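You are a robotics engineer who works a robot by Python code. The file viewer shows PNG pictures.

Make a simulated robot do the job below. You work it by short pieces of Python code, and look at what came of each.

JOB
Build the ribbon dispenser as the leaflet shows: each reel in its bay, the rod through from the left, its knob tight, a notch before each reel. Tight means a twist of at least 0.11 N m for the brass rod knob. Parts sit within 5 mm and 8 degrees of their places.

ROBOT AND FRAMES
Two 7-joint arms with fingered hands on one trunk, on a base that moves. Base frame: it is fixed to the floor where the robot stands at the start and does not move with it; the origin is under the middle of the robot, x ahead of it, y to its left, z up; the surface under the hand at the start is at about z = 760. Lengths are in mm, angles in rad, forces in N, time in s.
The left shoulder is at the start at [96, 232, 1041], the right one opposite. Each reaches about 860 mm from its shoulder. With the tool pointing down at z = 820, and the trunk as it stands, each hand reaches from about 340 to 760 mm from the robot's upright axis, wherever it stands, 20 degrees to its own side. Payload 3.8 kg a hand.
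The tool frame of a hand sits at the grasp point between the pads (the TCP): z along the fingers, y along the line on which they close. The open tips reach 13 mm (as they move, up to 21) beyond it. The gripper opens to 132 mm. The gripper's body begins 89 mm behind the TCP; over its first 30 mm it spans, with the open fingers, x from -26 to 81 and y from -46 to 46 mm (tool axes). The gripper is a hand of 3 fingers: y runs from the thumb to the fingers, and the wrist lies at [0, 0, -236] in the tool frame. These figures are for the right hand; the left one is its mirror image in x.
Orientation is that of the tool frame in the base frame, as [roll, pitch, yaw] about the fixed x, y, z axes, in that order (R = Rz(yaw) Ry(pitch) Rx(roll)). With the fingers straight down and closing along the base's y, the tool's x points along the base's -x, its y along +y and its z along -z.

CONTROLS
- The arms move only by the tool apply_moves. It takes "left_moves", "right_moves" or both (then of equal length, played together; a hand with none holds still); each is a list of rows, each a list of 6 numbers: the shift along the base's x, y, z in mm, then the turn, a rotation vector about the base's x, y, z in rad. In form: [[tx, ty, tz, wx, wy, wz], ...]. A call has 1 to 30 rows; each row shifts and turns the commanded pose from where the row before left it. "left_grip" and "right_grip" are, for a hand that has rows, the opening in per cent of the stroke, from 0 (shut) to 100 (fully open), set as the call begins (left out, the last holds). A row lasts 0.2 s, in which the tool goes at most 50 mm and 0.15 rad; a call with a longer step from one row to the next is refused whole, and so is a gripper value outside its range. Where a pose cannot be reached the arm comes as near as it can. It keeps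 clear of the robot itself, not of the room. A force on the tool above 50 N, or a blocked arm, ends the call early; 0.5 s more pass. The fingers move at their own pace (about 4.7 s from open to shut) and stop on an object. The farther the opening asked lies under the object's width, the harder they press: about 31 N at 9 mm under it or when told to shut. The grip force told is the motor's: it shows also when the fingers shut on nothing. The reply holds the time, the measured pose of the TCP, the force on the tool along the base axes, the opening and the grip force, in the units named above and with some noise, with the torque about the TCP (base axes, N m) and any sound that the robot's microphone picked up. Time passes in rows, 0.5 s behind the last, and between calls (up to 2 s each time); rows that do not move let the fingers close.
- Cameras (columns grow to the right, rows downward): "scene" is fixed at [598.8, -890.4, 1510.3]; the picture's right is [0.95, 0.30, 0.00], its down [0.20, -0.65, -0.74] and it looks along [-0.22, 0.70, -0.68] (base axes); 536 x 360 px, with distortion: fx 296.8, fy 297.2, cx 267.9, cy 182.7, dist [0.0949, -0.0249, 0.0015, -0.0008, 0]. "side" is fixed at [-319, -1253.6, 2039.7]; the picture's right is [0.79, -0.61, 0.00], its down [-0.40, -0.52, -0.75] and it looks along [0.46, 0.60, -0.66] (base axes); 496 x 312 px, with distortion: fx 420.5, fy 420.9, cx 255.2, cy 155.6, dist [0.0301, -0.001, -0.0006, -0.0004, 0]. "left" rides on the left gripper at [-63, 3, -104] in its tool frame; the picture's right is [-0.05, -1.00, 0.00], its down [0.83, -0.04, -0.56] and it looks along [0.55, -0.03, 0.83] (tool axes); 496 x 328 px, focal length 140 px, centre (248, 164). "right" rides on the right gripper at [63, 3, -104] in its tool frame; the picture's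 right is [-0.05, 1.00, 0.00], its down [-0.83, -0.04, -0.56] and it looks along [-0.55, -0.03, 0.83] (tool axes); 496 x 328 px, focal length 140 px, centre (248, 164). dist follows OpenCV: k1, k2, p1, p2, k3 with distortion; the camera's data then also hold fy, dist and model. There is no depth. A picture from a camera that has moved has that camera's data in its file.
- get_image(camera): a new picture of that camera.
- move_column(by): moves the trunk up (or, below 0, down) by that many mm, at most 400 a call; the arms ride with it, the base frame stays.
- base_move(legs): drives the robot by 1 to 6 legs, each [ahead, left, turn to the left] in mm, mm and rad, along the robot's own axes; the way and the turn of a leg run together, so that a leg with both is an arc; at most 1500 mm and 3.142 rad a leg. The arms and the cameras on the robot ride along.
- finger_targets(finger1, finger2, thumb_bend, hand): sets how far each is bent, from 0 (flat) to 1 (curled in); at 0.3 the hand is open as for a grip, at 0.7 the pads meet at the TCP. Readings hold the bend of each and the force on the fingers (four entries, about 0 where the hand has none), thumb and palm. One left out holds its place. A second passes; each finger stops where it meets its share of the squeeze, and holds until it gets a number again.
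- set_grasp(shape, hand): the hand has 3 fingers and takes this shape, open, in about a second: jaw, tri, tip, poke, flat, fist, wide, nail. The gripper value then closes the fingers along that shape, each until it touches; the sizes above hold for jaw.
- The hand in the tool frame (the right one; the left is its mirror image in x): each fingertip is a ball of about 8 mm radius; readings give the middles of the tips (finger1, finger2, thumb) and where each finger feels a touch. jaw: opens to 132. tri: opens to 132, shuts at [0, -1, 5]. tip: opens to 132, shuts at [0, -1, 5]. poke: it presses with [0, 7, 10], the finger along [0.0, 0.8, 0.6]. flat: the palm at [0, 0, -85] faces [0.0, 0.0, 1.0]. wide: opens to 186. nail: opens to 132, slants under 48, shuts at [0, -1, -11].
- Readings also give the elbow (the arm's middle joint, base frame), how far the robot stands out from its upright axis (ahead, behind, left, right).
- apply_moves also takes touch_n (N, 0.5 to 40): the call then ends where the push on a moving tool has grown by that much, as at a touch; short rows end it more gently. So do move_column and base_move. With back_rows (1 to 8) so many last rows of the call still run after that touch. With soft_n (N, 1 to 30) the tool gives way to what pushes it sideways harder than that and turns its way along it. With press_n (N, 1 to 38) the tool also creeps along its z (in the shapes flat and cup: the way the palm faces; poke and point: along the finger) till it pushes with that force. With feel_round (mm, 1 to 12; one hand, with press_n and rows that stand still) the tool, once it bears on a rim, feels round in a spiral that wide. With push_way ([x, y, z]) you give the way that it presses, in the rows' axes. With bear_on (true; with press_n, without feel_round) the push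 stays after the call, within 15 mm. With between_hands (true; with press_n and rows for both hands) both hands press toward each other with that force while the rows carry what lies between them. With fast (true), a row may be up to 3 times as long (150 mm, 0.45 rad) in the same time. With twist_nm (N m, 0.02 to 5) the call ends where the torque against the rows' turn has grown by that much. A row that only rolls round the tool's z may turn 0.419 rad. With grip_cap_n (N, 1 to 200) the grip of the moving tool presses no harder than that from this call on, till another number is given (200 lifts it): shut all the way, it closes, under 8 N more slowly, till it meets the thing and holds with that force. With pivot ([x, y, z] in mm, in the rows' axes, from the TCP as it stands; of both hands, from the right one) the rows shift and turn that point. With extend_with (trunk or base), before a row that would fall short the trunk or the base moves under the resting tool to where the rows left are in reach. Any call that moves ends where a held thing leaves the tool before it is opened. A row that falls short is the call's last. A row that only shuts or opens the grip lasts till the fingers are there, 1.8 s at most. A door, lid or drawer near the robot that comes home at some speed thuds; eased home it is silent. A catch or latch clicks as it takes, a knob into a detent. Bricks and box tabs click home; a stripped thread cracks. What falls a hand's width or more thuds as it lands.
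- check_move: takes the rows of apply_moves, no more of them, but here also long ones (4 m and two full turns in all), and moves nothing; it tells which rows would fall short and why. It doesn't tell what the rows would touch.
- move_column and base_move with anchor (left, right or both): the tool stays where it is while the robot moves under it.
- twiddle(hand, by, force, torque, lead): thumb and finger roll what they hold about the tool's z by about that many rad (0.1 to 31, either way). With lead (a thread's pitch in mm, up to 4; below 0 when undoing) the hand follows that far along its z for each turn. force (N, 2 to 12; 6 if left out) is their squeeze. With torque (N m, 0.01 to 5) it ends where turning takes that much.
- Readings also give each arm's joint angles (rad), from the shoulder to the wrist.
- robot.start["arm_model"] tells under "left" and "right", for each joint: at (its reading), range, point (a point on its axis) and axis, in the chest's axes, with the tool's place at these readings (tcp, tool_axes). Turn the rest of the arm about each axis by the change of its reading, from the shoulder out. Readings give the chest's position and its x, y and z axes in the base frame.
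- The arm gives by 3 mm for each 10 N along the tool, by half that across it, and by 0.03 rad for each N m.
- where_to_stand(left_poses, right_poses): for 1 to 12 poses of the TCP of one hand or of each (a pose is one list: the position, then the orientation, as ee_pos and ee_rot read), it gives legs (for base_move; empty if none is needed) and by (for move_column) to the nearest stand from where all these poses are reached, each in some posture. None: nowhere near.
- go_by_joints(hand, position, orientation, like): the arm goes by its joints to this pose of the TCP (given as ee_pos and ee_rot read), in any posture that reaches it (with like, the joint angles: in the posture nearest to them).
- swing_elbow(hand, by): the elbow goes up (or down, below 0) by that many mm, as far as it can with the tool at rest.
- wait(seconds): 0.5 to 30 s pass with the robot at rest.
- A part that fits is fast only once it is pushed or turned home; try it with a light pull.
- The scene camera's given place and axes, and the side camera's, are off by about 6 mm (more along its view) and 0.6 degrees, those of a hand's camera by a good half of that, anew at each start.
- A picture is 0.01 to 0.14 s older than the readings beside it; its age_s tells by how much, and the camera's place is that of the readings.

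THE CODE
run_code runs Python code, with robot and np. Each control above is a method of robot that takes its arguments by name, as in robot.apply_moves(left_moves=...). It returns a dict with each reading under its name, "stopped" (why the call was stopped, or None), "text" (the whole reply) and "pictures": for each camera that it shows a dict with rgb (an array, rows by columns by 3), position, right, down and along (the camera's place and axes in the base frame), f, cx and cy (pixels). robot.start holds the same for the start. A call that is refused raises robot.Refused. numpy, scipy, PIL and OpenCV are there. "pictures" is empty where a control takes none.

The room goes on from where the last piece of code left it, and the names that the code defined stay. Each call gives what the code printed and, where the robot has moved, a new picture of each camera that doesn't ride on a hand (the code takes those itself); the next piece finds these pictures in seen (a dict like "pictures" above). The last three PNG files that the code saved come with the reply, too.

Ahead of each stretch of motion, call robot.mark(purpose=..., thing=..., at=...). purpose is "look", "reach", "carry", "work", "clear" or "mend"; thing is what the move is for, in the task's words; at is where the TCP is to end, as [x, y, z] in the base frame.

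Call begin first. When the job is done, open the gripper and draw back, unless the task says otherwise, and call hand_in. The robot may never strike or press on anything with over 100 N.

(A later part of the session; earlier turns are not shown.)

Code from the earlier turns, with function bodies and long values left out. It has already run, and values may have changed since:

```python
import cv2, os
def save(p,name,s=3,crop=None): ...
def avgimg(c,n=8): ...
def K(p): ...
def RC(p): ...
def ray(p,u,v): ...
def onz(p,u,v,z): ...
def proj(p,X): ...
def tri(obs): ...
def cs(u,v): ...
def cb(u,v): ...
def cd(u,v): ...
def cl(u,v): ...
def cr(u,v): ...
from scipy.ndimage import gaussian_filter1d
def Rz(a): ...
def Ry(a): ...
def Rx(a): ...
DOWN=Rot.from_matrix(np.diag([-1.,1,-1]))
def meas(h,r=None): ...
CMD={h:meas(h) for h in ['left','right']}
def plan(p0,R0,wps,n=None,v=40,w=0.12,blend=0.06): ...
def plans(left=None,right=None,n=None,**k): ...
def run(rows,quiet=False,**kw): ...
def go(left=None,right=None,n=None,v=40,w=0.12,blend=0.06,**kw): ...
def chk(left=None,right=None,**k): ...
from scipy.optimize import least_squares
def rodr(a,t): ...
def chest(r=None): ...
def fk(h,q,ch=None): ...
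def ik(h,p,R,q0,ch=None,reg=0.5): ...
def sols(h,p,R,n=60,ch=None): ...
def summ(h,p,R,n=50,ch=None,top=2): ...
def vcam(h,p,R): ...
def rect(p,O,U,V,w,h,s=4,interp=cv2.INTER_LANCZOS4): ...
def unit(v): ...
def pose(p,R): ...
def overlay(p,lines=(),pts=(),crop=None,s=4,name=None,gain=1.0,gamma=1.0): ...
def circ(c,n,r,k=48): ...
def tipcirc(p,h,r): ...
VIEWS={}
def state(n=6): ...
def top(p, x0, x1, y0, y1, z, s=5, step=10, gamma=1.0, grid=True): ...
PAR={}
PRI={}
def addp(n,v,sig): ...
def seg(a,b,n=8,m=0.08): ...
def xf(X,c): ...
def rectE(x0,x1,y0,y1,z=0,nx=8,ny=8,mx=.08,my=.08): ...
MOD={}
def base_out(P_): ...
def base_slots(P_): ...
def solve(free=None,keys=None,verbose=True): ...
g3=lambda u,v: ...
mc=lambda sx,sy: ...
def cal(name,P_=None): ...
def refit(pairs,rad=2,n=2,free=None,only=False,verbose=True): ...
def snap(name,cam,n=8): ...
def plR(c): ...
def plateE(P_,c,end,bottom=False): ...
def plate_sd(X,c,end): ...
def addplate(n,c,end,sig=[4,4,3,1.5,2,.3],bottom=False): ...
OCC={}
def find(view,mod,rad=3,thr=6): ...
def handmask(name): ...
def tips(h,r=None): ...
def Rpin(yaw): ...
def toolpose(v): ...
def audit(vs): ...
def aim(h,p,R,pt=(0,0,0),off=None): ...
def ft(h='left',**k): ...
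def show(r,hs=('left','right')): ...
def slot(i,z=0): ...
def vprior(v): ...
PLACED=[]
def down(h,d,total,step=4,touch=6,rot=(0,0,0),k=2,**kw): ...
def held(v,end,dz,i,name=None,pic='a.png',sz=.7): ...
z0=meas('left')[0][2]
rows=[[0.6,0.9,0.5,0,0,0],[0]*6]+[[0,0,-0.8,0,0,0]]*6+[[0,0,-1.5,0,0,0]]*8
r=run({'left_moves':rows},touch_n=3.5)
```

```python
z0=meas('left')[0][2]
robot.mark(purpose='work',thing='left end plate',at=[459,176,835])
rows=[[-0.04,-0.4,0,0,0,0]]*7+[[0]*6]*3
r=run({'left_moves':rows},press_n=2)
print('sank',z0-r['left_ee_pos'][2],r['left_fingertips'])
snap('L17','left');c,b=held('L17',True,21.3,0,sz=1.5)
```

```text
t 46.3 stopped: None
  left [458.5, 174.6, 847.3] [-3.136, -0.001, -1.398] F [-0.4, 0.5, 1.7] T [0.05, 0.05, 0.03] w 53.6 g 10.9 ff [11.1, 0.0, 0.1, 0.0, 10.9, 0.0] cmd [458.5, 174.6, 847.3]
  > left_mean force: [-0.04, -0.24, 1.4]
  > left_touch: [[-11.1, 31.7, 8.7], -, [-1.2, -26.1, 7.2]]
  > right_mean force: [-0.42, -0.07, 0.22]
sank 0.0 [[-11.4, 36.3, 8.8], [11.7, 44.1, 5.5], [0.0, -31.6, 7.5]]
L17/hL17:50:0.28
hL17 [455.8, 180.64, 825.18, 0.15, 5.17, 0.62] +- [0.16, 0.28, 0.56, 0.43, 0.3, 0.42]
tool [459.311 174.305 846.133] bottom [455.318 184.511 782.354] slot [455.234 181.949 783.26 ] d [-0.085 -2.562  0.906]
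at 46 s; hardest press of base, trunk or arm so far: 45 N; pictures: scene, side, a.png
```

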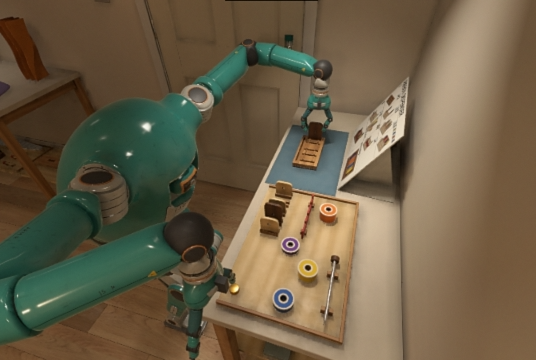

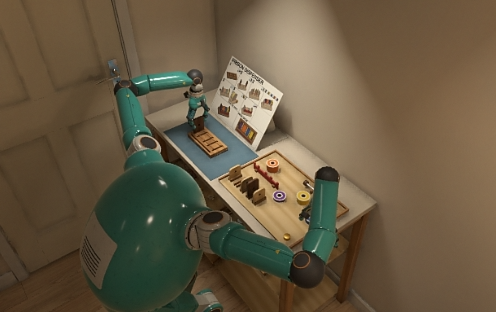

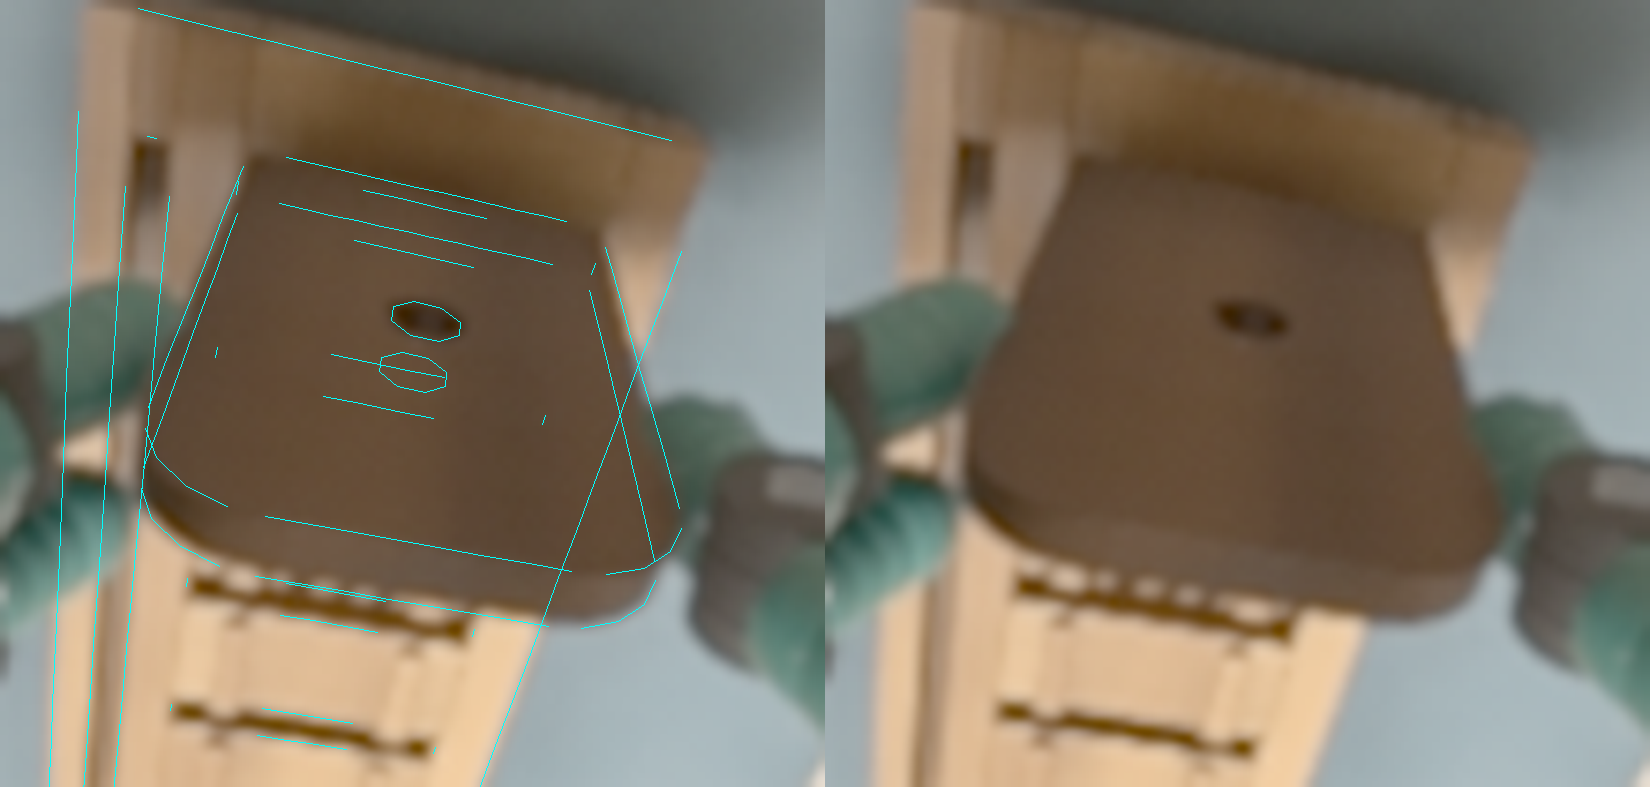

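```python
save(np.hstack([top(cal(v),405,500,165,205,783.4,10,step=5,gamma=.5) for v in ['L14','L15','L16','L17']]),'a.png',1)
def prof(v,O,U,V,w,h,s=10):
    a=rect(cal(v),O,U,V,w,h,s,cv2.INTER_CUBIC); return (np.arange(a.shape[1])+.5)/s,a.mean(0)
def edges(t,pr,lin=False,n=4):
    if lin: pr=(pr/255)**2.2*255
    g=np.linalg.norm(gaussian_filter1d(pr,3,axis=0,order=1),axis=1); j=[i for i in range(1,len(g)-1) if g[i]>g[i-1] and g[i]>=g[i+1]]; j.sort(key=lambda i:-g[i])
    return sorted([(round(float(t[i]),2),round(float(g[i]*10),1)) for i in j[:n]])
for v in ['L6','L7','L8','L16','L17']:
    t,pr=prof(v,[445,170,783.3],[0,1,0],[1,0,0],25,25); print(v,'y',edges(t+170,pr,n=3),edges(t+170,pr,True,n=3))
    t,pr=prof(v,[392,179.5 if v in('L6','L7','L8') else 186,783.3],[1,0,0],[0,1,0],115,3 if v in('L6','L7','L8') else 1); print('   x',edges(t+392,pr,n=7),'\n    ',edges(t+392,pr,True,n=7))
t,pr=prof('L8',[575,0,761.4],[1,0,0],[0,1,0],24,30,2); print(pr[:,0].round(0))
```

```text
L6 y [(177.05, 29.9), (186.15, 63.3), (194.65, 27.6)] [(176.95, 9.8), (186.25, 24.4), (194.65, 14.8)]
   x [(408.45, 39.1), (415.25, 55.6), (425.35, 25.9), (427.65, 27.8), (480.55, 45.3), (485.15, 93.2), (497.65, 48.7)] 
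     [(401.05, 8.3), (408.35, 10.9), (415.55, 11.5), (425.25, 6.8), (480.35, 10.9), (485.45, 49.4), (497.55, 40.9)]
L7 y [(177.05, 23.4), (186.15, 65.0), (194.65, 31.6)] [(176.95, 11.9), (186.35, 32.7), (194.65, 23.2)]
   x [(400.65, 21.1), (408.95, 37.7), (415.35, 27.5), (425.65, 21.0), (482.25, 31.1), (484.55, 64.1), (497.45, 33.1)] 
     [(401.45, 8.3), (408.35, 12.3), (415.45, 8.7), (425.15, 6.6), (482.05, 8.5), (485.25, 39.9), (497.15, 29.8)]
L8 y [(177.25, 24.1), (186.35, 64.5), (194.65, 40.1)] [(177.15, 11.8), (186.65, 30.9), (194.65, 27.0)]
   x [(400.85, 21.0), (409.05, 33.9), (415.45, 29.4), (425.95, 21.4), (482.45, 31.6), (484.85, 61.7), (497.55, 32.9)] 
     [(401.05, 8.1), (401.55, 8.1), (408.35, 11.4), (415.65, 9.2), (482.25, 8.8), (485.35, 38.1), (497.35, 29.3)]
L16 y [(171.35, 4.0), (188.05, 4.8), (193.55, 2.5)] [(171.55, 0.6), (187.85, 0.5), (194.25, 0.4)]
   x [(408.15, 27.7), (415.55, 19.5), (426.85, 27.0), (485.35, 33.8), (486.35, 32.6), (497.05, 15.0), (498.15, 14.3)] 
     [(400.55, 8.1), (401.35, 8.8), (407.85, 13.6), (425.95, 7.4), (486.45, 16.1), (497.05, 11.5), (498.05, 10.3)]
L17 y [(170.55, 3.9), (188.05, 3.9), (192.65, 2.5)] [(170.55, 0.7), (187.85, 0.4), (194.25, 0.4)]
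   x [(400.85, 14.7), (408.45, 31.1), (415.55, 21.6), (426.15, 26.1), (485.05, 31.0), (496.75, 14.4), (497.75, 14.3)] 
     [(400.95, 9.0), (407.95, 15.5), (415.65, 8.2), (425.05, 7.3), (486.05, 11.1), (496.75, 8.4), (497.75, 8.8)]
[114. 114. 113. 113. 113. 113. 113. 113. 113. 113. 113. 113. 113. 113.
 113. 113. 113. 113. 113. 112. 111. 110. 109. 108. 107. 107. 108. 110.
 113. 117. 120. 124. 127. 130. 131. 131. 130. 129. 127. 124. 122. 119.
 116. 113. 110. 106. 104. 101.]
at 46 s; hardest press of base, trunk or arm so far: 45 N; pictures: a.png
```

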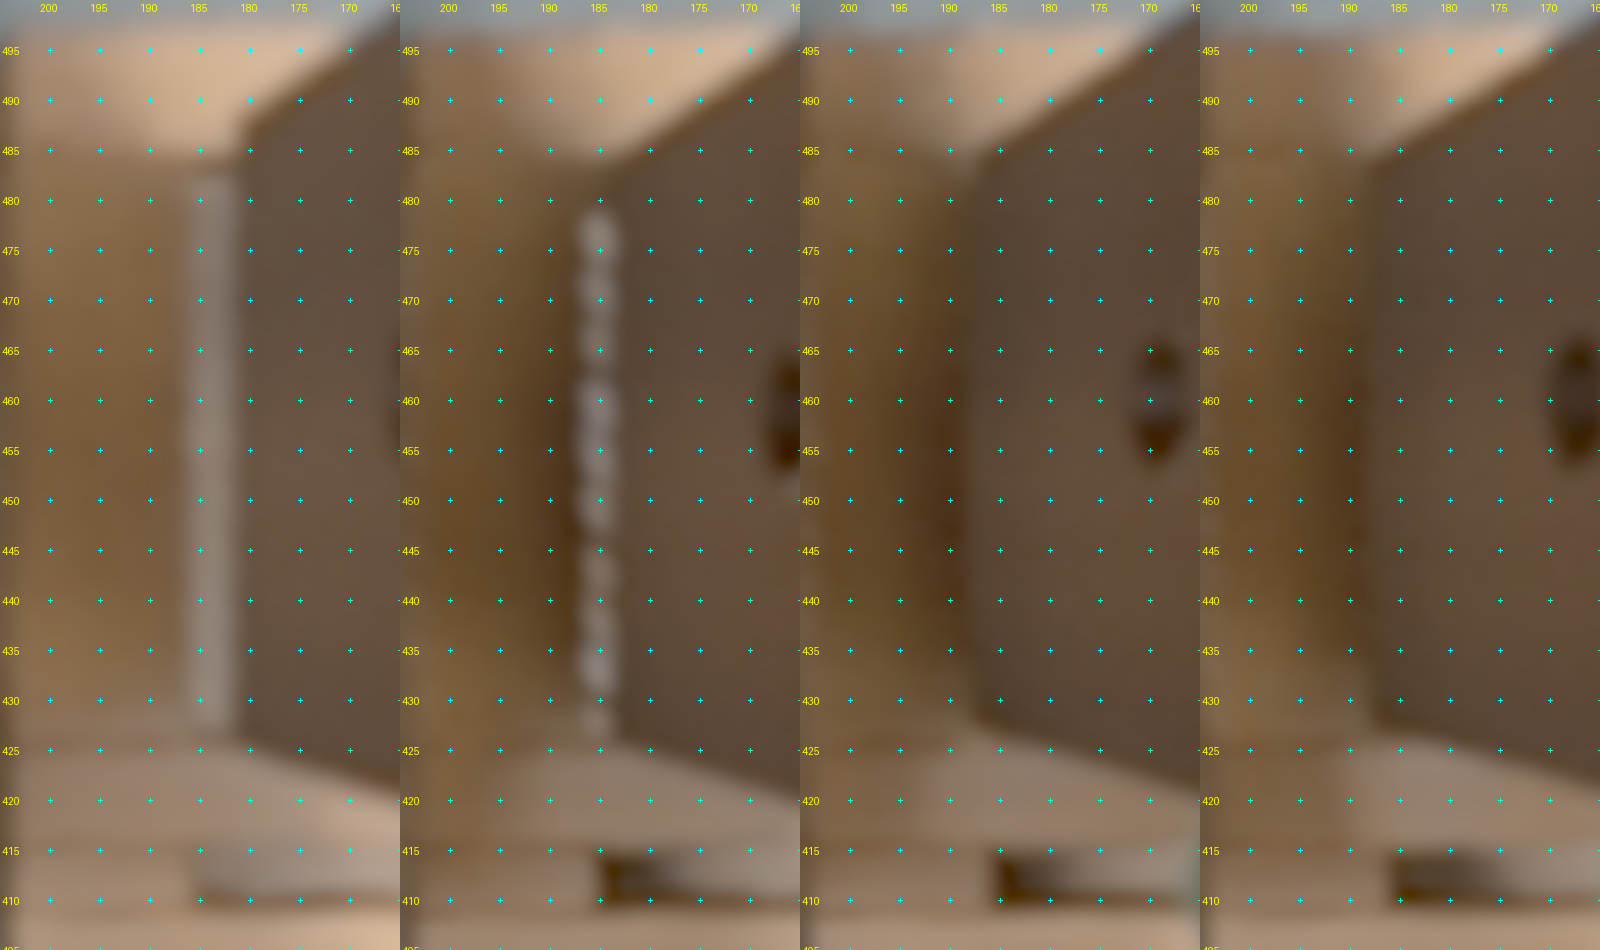

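```python
robot.mark(purpose='mend',thing='left end plate',at=[458,172,849])
r=run({'left_moves':[[0,0,1.5,0,0,0],[0,-0.2,1.5,0,0,0],[0,-1.2,0,0,0,0],[0,-1.0,-0.6,0,0,0],[0,0,-0.6,0,0,0]]})
snap('L18','left');c,b=held('L18',True,21,0,sz=.7)
t,pr=prof('L18',[440,170,783.3],[0,1,0],[1,0,0],25,30); print(edges(t+170,pr,n=3))
save(np.hstack([top(cal(v),405,500,165,205,783.4,10,step=5,gamma=.5) for v in ['L17','L18']]),'b.png',1)
```

```text
t 47.4 stopped: None
  left [459.1, 170.7, 847.9] [-3.135, -0.001, -1.398] F [0.0, -0.1, 0.1] T [0.02, 0.0, -0.01] w 54.4 g 13.0 ff [12.9, 0.0, 0.1, 0.1, 12.8, 0.0] cmd [458.5, 172.2, 849.1]
  > left_touch: [[-11.2, 32.0, 9.2], -, [-0.8, -24.7, 6.9]]
L18/hL18:48:0.22
hL18 [455.22, 177.35, 827.17, 0.57, 2.87, -0.36] +- [0.19, 0.25, 0.5, 0.41, 0.22, 0.51]
tool [459.482 171.192 848.137] bottom [455.473 179.509 784.222] slot [455.234 181.949 783.26 ] d [-0.24   2.44  -0.961]
[(183.05, 11.4), (185.65, 10.3), (190.85, 2.4)]
at 47 s; hardest press of base, trunk or arm so far: 45 N; pictures: scene, side, a.png, b.png
```

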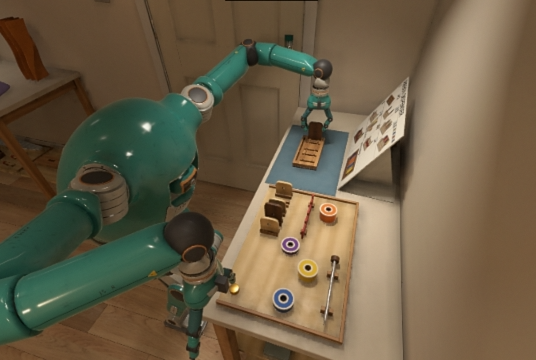

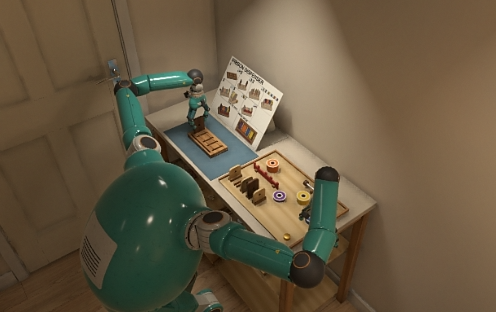

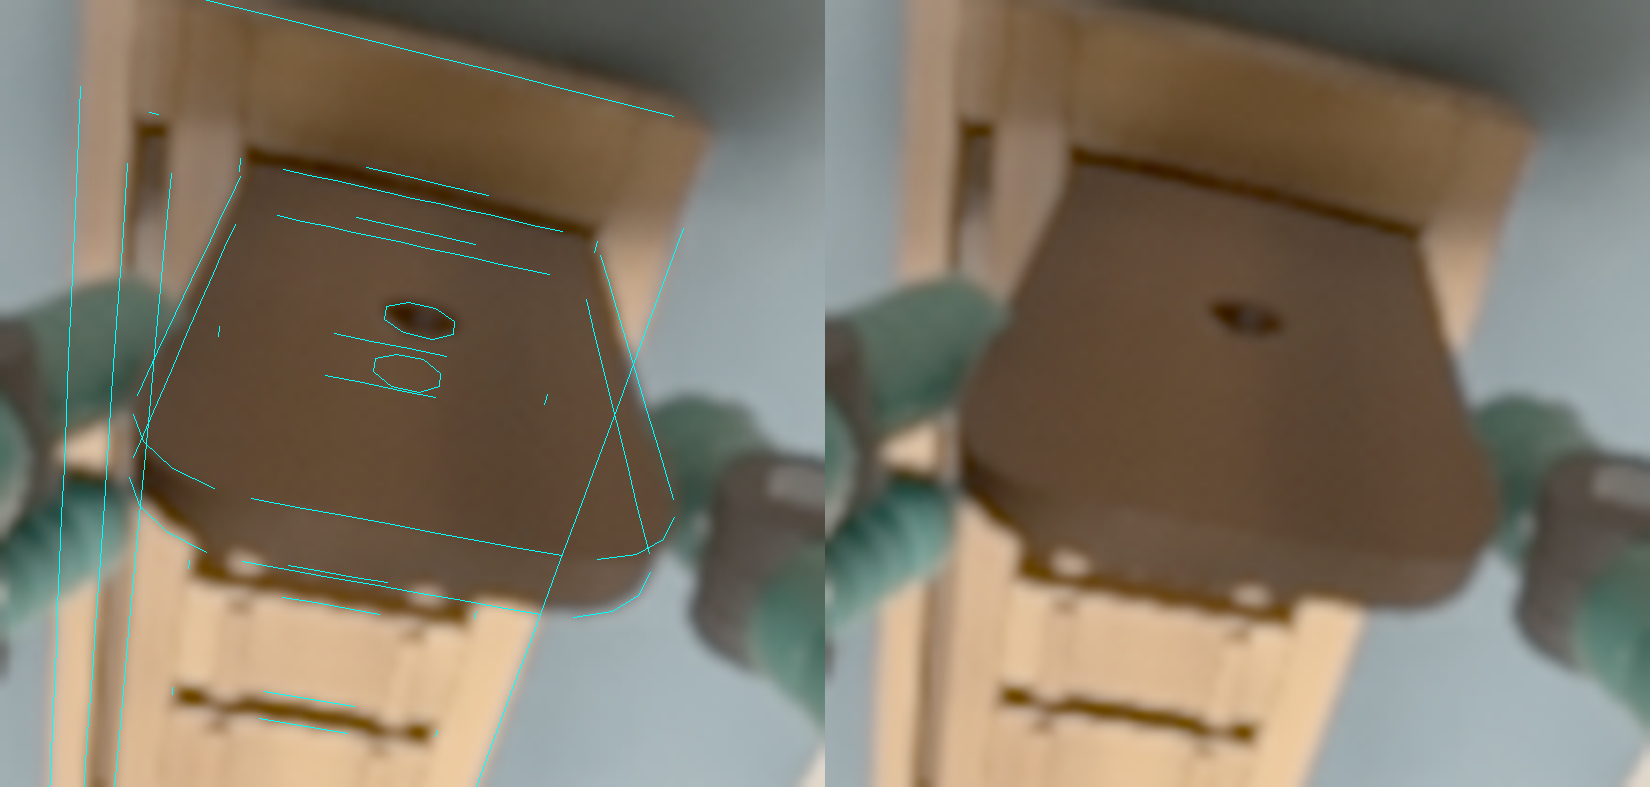

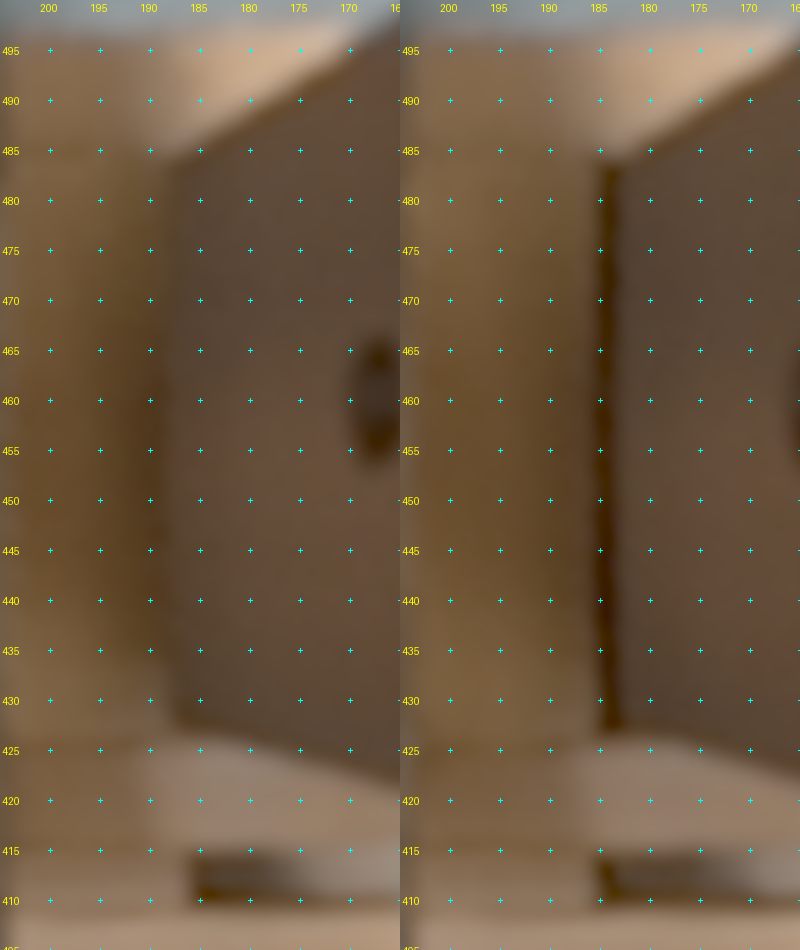

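```python
from scipy.special import erf
t,pr=prof('L18',[432,176,783.3],[0,1,0],[1,0,0],16,46,2); print(np.c_[t+176,pr].round(1))
def stepfit(t,y,x0):
    f=lambda a:a[0]+a[1]*erf((t-a[2])/a[3]/2**.5)+a[4]*(t-x0)-y
    return least_squares(f,[y.mean(),(y[-1]-y[0])/2,x0,1.3,0]).x
t,pr=prof('L18',[491,186,783.3],[1,0,0],[0,1,0],12,8,4); print('base edge',stepfit(t+491,pr[:,2],497))
for v in ['L6','L7','L8','L15','L16','L17','L18']:
    t,pr=prof(v,[411,182,783.3],[0,1,0],[1,0,0],9,2,4); a=stepfit(t+182,pr[:,0],186)
    t,pr=prof(v,[420,-8,783.3],[0,1,0],[1,0,0],16,60,4); b_=stepfit(t-8,pr[:,0],0)
    print(v,a[2:4],b_[2:4],PAR['v_'+v]-PRI['v_'+v][0])
overlay(cal('L18'),MOD['base'](PAR)+MOD['mat'](PAR),crop=(130,0,400,250),s=5,gamma=.5,name='a.png');
```

```text
[[176.2  33.6  20.3  11.6]
 [176.8  33.1  19.9  11.4]
 [177.2  32.7  19.6  11.1]
 [177.8  32.2  19.3  10.9]
 [178.2  31.8  19.   10.7]
 [178.8  31.5  18.8  10.5]
 [179.2  31.2  18.7  10.4]
 [179.8  31.1  18.7  10.4]
 [180.2  30.9  18.6  10.5]
 [180.8  30.6  18.5  10.6]
 [181.2  29.9  18.2  10.5]
 [181.8  28.7  17.3  10. ]
 [182.2  26.6  15.6   8.7]
 [182.8  23.5  12.9   6.3]
 [183.2  19.8   9.4   3.3]
 [183.8  16.7   6.3   0.9]
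 [184.2  15.7   5.1   0.1]
 [184.8  17.2   6.1   0.3]
 [185.2  20.8   9.    1.8]
 [185.8  25.3  12.6   4.2]
 [186.2  29.3  15.8   6.3]
 [186.8  32.1  17.8   7.4]
 [187.2  33.8  18.8   7.7]
 [187.8  34.6  19.2   7.4]
 [188.2  35.1  19.3   7. ]
 [188.8  35.6  19.4   6.8]
 [189.2  36.2  19.8   6.8]
 [189.8  37.   20.3   7. ]
 [190.2  37.9  21.    7.4]
 [190.8  38.9  21.7   7.7]
 [191.2  39.8  22.3   8.1]
 [191.8  40.8  22.9   8.4]]
base edge [ 62.591  28.752 496.633   1.286   0.647]
L6 [186.201   1.736] [0.025 2.408] [-0.187  0.263 -0.401  0.    -0.    -0.   ]
L7 [186.655   0.68 ] [0.758 2.165] [ 0.092 -0.048  0.287 -0.     0.    -0.   ]
L8 [186.832   0.578] [0.712 2.188] [ 0.147 -0.124 -0.243 -0.001 -0.    -0.   ]
L15 [185.31    1.026] [-0.512  3.243] [ 0.749 -0.394 -0.259  0.    -0.     0.   ]
L16 [185.975   1.107] [-0.304  3.302] [ 0.798 -0.381 -0.463 -0.     0.    -0.   ]
L17 [186.261   1.028] [-0.252  3.238] [ 0.988 -0.244 -1.104 -0.     0.    -0.001]
L18 [185.725   0.883] [-0.405  3.233] [ 0.633 -0.044 -0.261  0.     0.     0.   ]
at 47 s; hardest press of base, trunk or arm so far: 45 N; pictures: a.png
```

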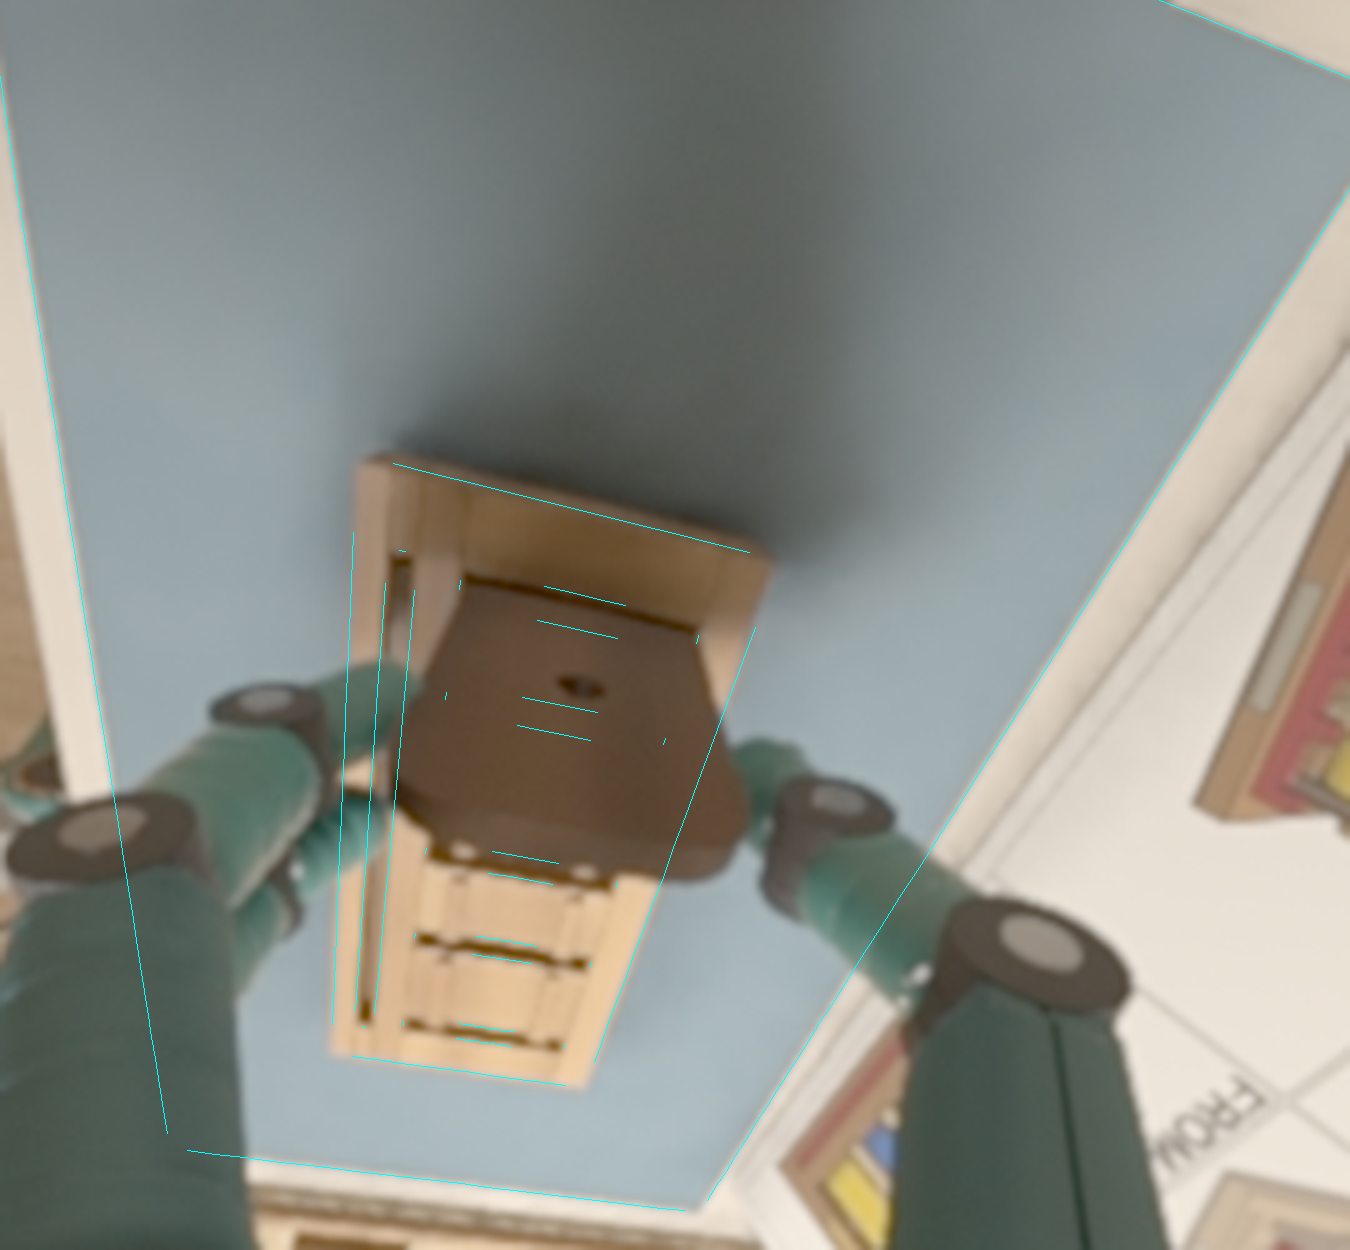

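```python
def gapfit(v,yc,dark=3):
    t,pr=prof(v,[435,yc-6,783.3],[0,1,0],[1,0,0],12,40,4); t=t+yc-6; y=pr[:,0]; s=1.1*2**.5
    f=lambda a:(a[0]+a[4]*(t-yc))*.5*(1-erf((t-a[2])/s))+(a[1]+a[5]*(t-yc))*.5*(1+erf((t-a[3])/s))+dark*.5*(erf((t-a[2])/s)-erf((t-a[3])/s))-y
    a=least_squares(f,[y[0],y[-1],yc-1,yc+1,0,0]); print('gap from',a.x[2:4].round(2),'width',round(a.x[3]-a.x[2],2),'rms',a.fun.std().round(2)); return a.x
gapfit('L18',184.5)
r=run({'left_moves':[[-0.1,0.35,-0.2,0,0,0]]*2})
snap('L19','left');c,b=held('L19',True,21,0,sz=.7);gapfit('L19',185)
```

```text
gap from [183.48 185.07] width 1.6 rms 0.15
t 48.0 stopped: None
  left [459.0, 172.5, 849.6] [-3.136, -0.001, -1.398] F [0.2, 0.3, -0.2] T [0.05, 0.0, 0.04] w 54.4 g 12.8 ff [12.9, 0.0, 0.0, 0.0, 12.8, 0.0] cmd [458.3, 172.9, 848.7]
  > left_touch: [[-11.0, 31.6, 8.7], -, [-0.8, -25.1, 7.1]]
L19/hL19:52:0.28
hL19 [454.88, 178.2, 827.52, 0.51, 2.35, -0.47] +- [0.18, 0.26, 0.5, 0.39, 0.23, 0.48]
tool [459.196 171.959 847.852] bottom [455.214 179.966 784.553] slot [455.234 181.949 783.26 ] d [ 0.02   1.983 -1.292]
gap from [183.91 185.38] width 1.47 rms 0.16
at 48 s; hardest press of base, trunk or arm so far: 45 N; pictures: scene, side, a.png
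```

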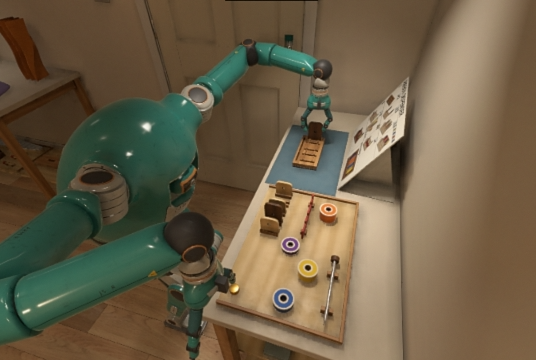

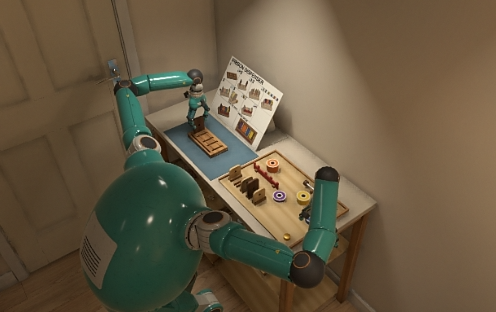

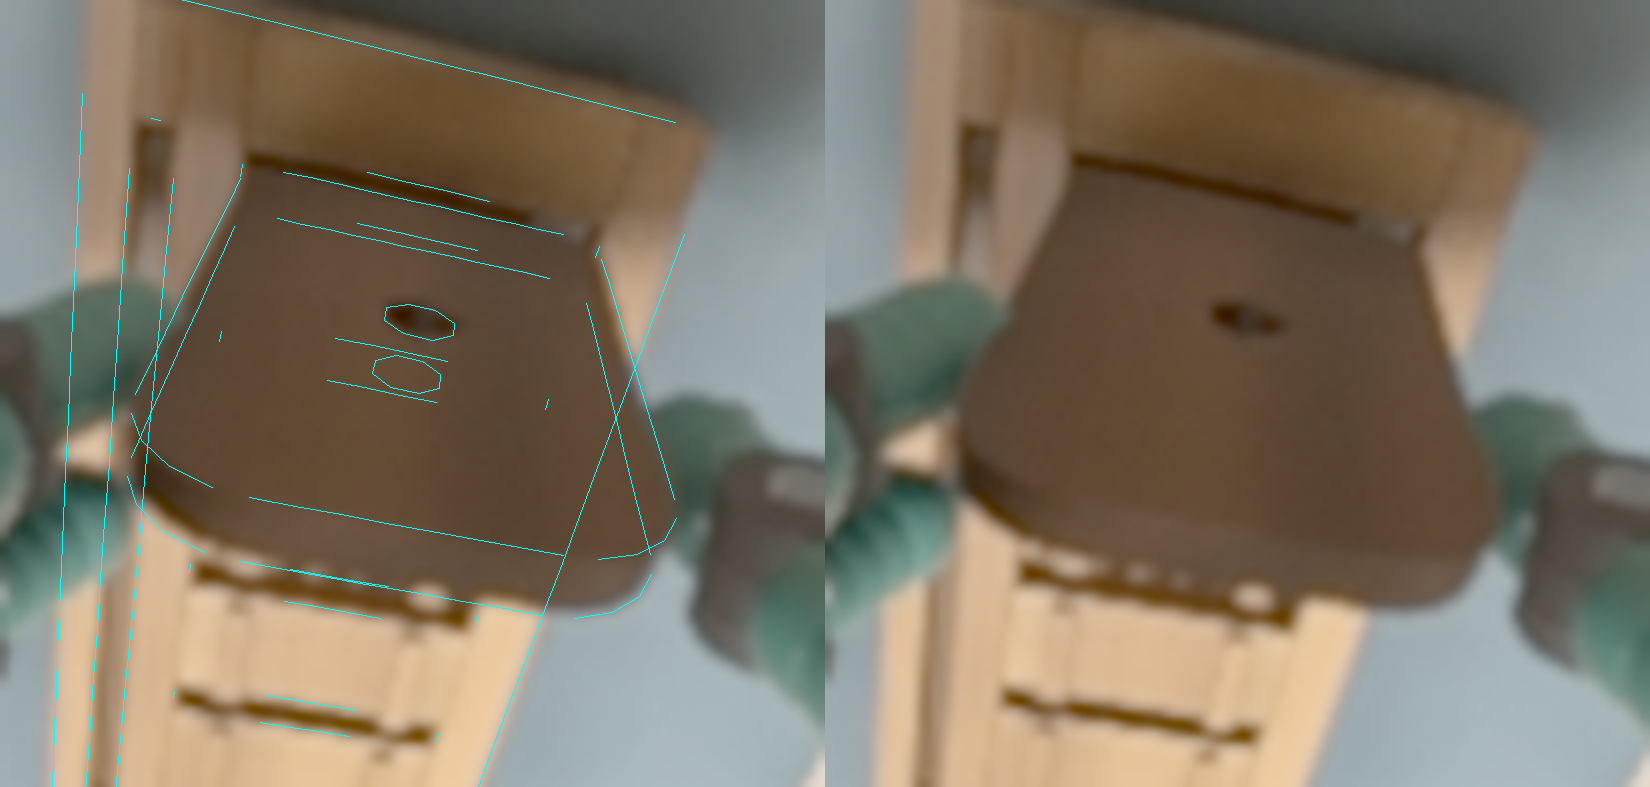

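```python
robot.mark(purpose='work',thing='left end plate',at=[459,175,835])
z0=meas('left')[0][2]
rows=[[0,0.8,-0.3,0,0,0]]+[[0,0.05,-0.8,0,0,0]]*5+[[0,0.3,-1.5,0,0,0]]*7+[[0,0,-1.,0,0,0]]*3
r=run({'left_moves':rows},touch_n=4)
print('sank',z0-r['left_ee_pos'][2],r['left_fingertips'])
snap('L20','left');c,b=held('L20',True,21,0,sz=1)
```

```text
t 52.0 stopped: stopped in row 16 (left hand): the force on the tool changed by as much as was asked; the commanded pose now lies on the row's line, as far along as the tool got
  left [458.2, 175.7, 833.5] [-3.136, -0.001, -1.398] F [-0.4, -0.2, 1.4] T [0.02, 0.05, -0.03] w 54.4 g 12.8 ff [12.9, 0.0, 0.0, 0.0, 13.1, 0.1] cmd [458.2, 175.7, 833.5]
  > left_touch: [[-10.9, 32.3, 8.8], -, [-0.8, -25.2, 7.3]]
sank 16.100000000000023 [[-11.5, 37.0, 8.9], [11.7, 44.1, 5.5], [0.0, -31.6, 7.5]]
L20/hL20:41:0.37
hL20 [455.13, 181.01, 813.36, 0.19, -1.32, -1.56] +- [0.21, 0.32, 0.64, 0.42, 0.33, 0.56]
tool [459.59  175.592 832.714] bottom [456.308 180.021 770.387] slot [455.234 181.949 783.26 ] d [-1.075  1.928 12.874]
at 52 s; hardest press of base, trunk or arm so far: 45 N; pictures: scene, side, a.png
```

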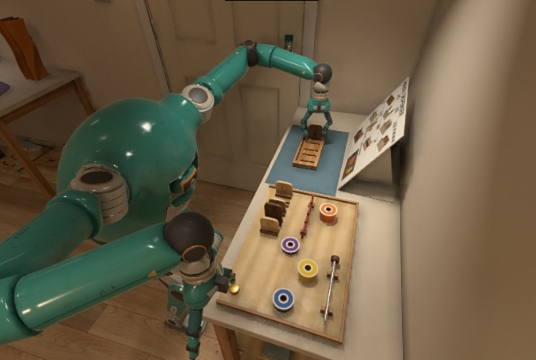

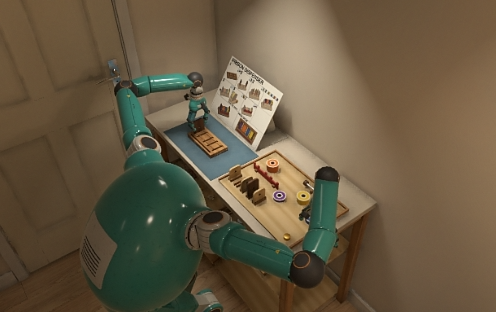

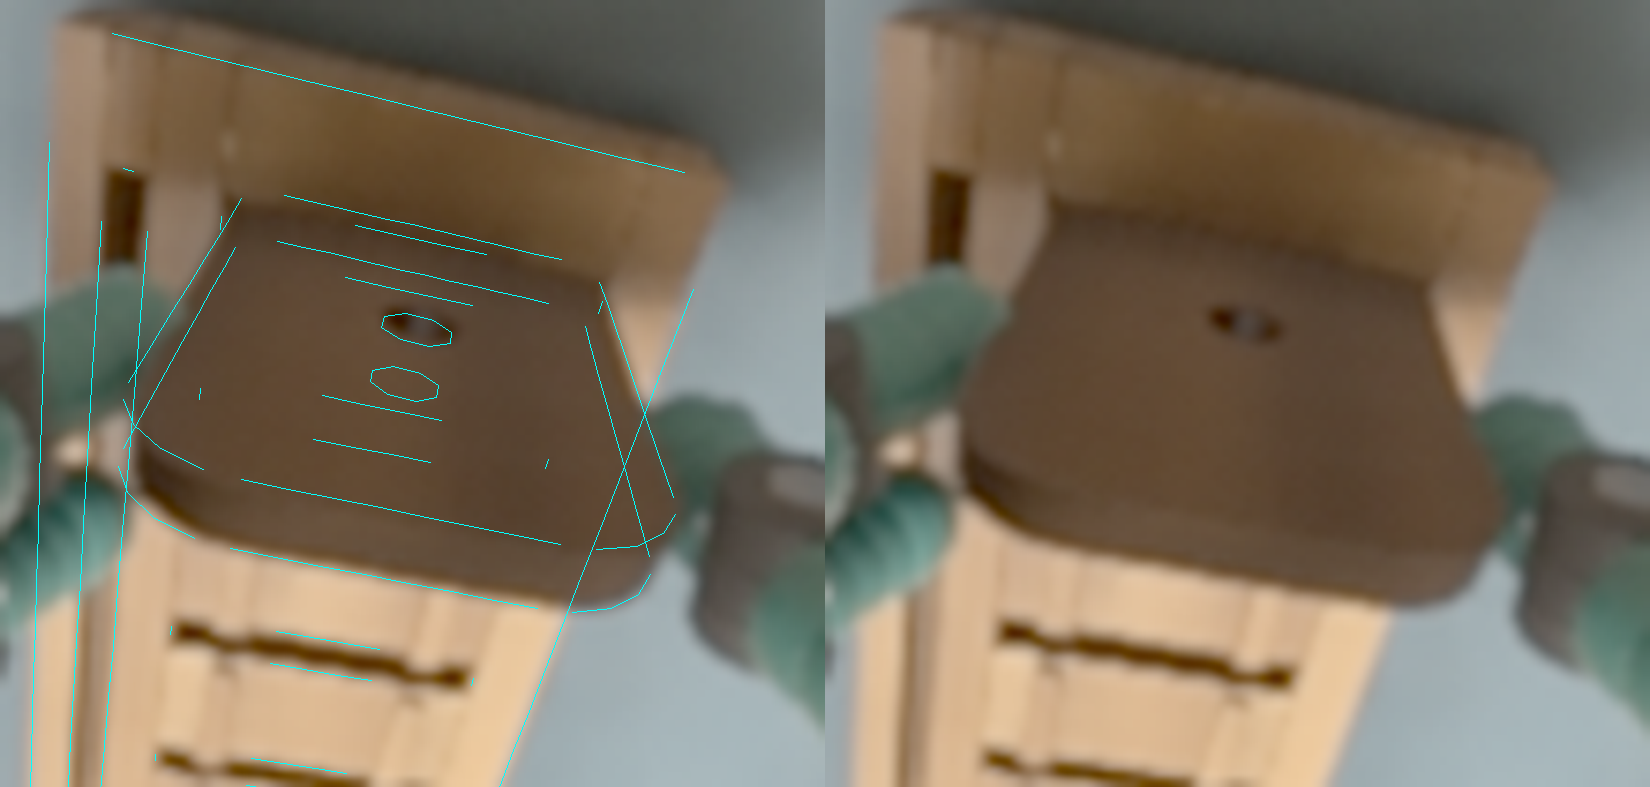

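```python
r=run({'left_moves':[[0]*6]*7},press_n=10); print(r['left_fingertips'])
snap('L21','left')
r=run({'left_moves':[[0,0,1.0,0,0,0]]*4+[[0]*6]*2}); print(r['left_fingertips'])
snap('L22','left')
save(np.hstack([overlay(cal(v),crop=(190,95,300,200),s=5,gamma=.5) for v in('L20','L21','L22')]),'a.png',1)
```

```text
t 53.7 stopped: None
  left [458.8, 174.3, 822.0] [-3.136, -0.001, -1.398] F [-0.5, 0.6, 2.8] T [0.04, 0.07, -0.01] w 54.4 g 12.9 ff [12.8, 0.0, 0.1, 0.0, 13.1, 0.1] cmd [458.8, 174.3, 822.0]
  > left_mean force: [0.46, 0.13, 2.74]
  > left_touch: [[-10.9, 31.2, 8.8], -, [-0.9, -25.2, 6.4]]
  > right_mean force: [-0.06, 0.0, 0.06]
[[-11.5, 37.0, 8.9], [11.7, 44.1, 5.5], [0.0, -31.6, 7.5]]
t 55.0 stopped: None
  left [458.9, 175.2, 824.1] [-3.136, -0.001, -1.398] F [0.5, 0.7, 0.2] T [0.0, 0.03, -0.01] w 54.4 g 12.2 ff [12.8, 0.0, 0.0, 0.0, 12.8, 0.0] cmd [458.8, 174.3, 826.0]
  > left_mean force: [-0.35, -0.1, -0.12]
  > left_touch: [[-10.1, 31.7, 8.9], -, [-1.2, -25.6, 7.1]]
  > right_mean force: [-0.13, -0.24, 0.17]
[[-11.5, 37.0, 8.9], [11.7, 44.1, 5.5], [0.0, -31.6, 7.5]]
at 55 s; hardest press of base, trunk or arm so far: 45 N; pictures: scene, side, a.png
```

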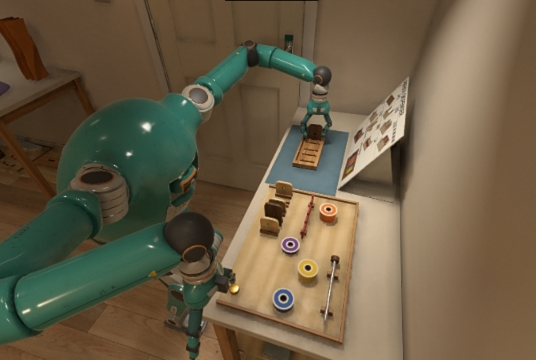

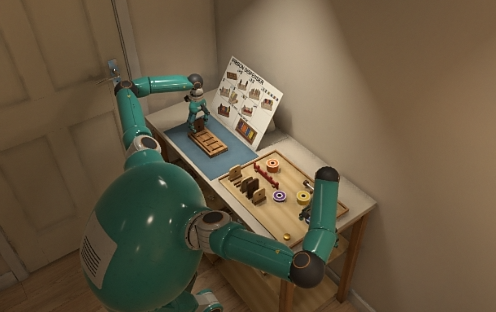

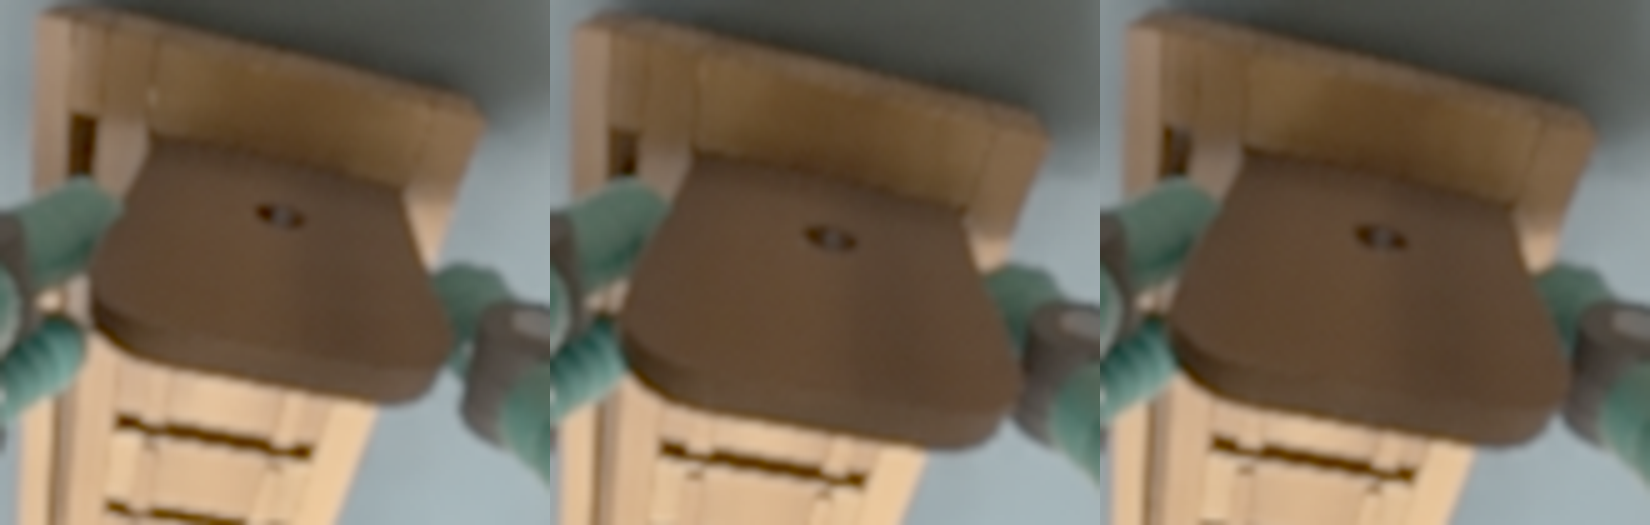

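```python
r=run({'left_moves':[[0,0.3,-1.5,0,0,0],[0,0.3,-1.5,0,0,0]]},quiet=True)
r=run({'left_moves':[[0]*6]},left_grip=54,quiet=True)
Rp=Rz(90+19.4)*DOWN
a=aim('left',[455.2,181.4,857+8+7],Rp,[-6,-1,5])
robot.mark(purpose='work',thing='left end plate',at=(a[0]-[0,0,8]).round().tolist())
p,R=CMD['left']
r=go(left=[(p+[-1,0,25],R),a],v=20,w=0.08,blend=.1)
snap('L23','left')
r=run({'left_moves':[[0]*6]},left_grip=13); print(tips('left'))
addplate('e0',[455.2,181.4,813.5,0,0,0],True,[1,1,2,.7,2,.5]); OCC['L23']=['e0']
refit([('L23','base'),('L23','mat')],rad=2,free=['v_L23'],only=True,verbose=0);refit([('L23','e0')],rad=3,n=3,free=['e0'],only=True)
print(toolpose('L23')[0])
overlay(cal('L23'),MOD['e0'](PAR)+MOD['base'](PAR),crop=(170,60,330,220),s=6,gamma=.5,name='a.png');
```

```text
t 59.3 stopped: None
  left [456.1, 175.4, 873.6] [3.141, 0.006, -1.228] F [1.0, 0.9, -0.2] T [-0.03, 0.02, 0.0] w 73.0 g 0.0 ff [0.0, 0.0, 0.0, 0.0, 0.1, 0.0] cmd [456.2, 175.4, 877.0]
t 61.0 stopped: None
  left [456.1, 175.0, 873.7] [3.141, 0.006, -1.23] F [-0.1, 0.6, -0.3] T [-0.01, 0.04, -0.01] w 17.1 g 0.0 ff [0.0, 0.1, 0.0, 0.1, 0.0, 0.0] cmd [456.2, 175.4, 877.0]
  > left_mean force: [0.06, 0.12, -0.26]
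  > right_mean force: [-0.09, 0.02, 0.06]
[[436.365 180.975 869.083]
 [445.117 158.09  868.136]
 [471.697 180.978 870.093]]
L23/e0:54:0.17
e0 [454.8, 180.8, 811.08, 0.16, -0.05, 0.17] +- [0.17, 0.27, 0.73, 0.34, 0.41, 0.36]
[455.885 174.366 873.854]
at 61 s; hardest press of base, trunk or arm so far: 45 N; pictures: scene, side, a.png
```

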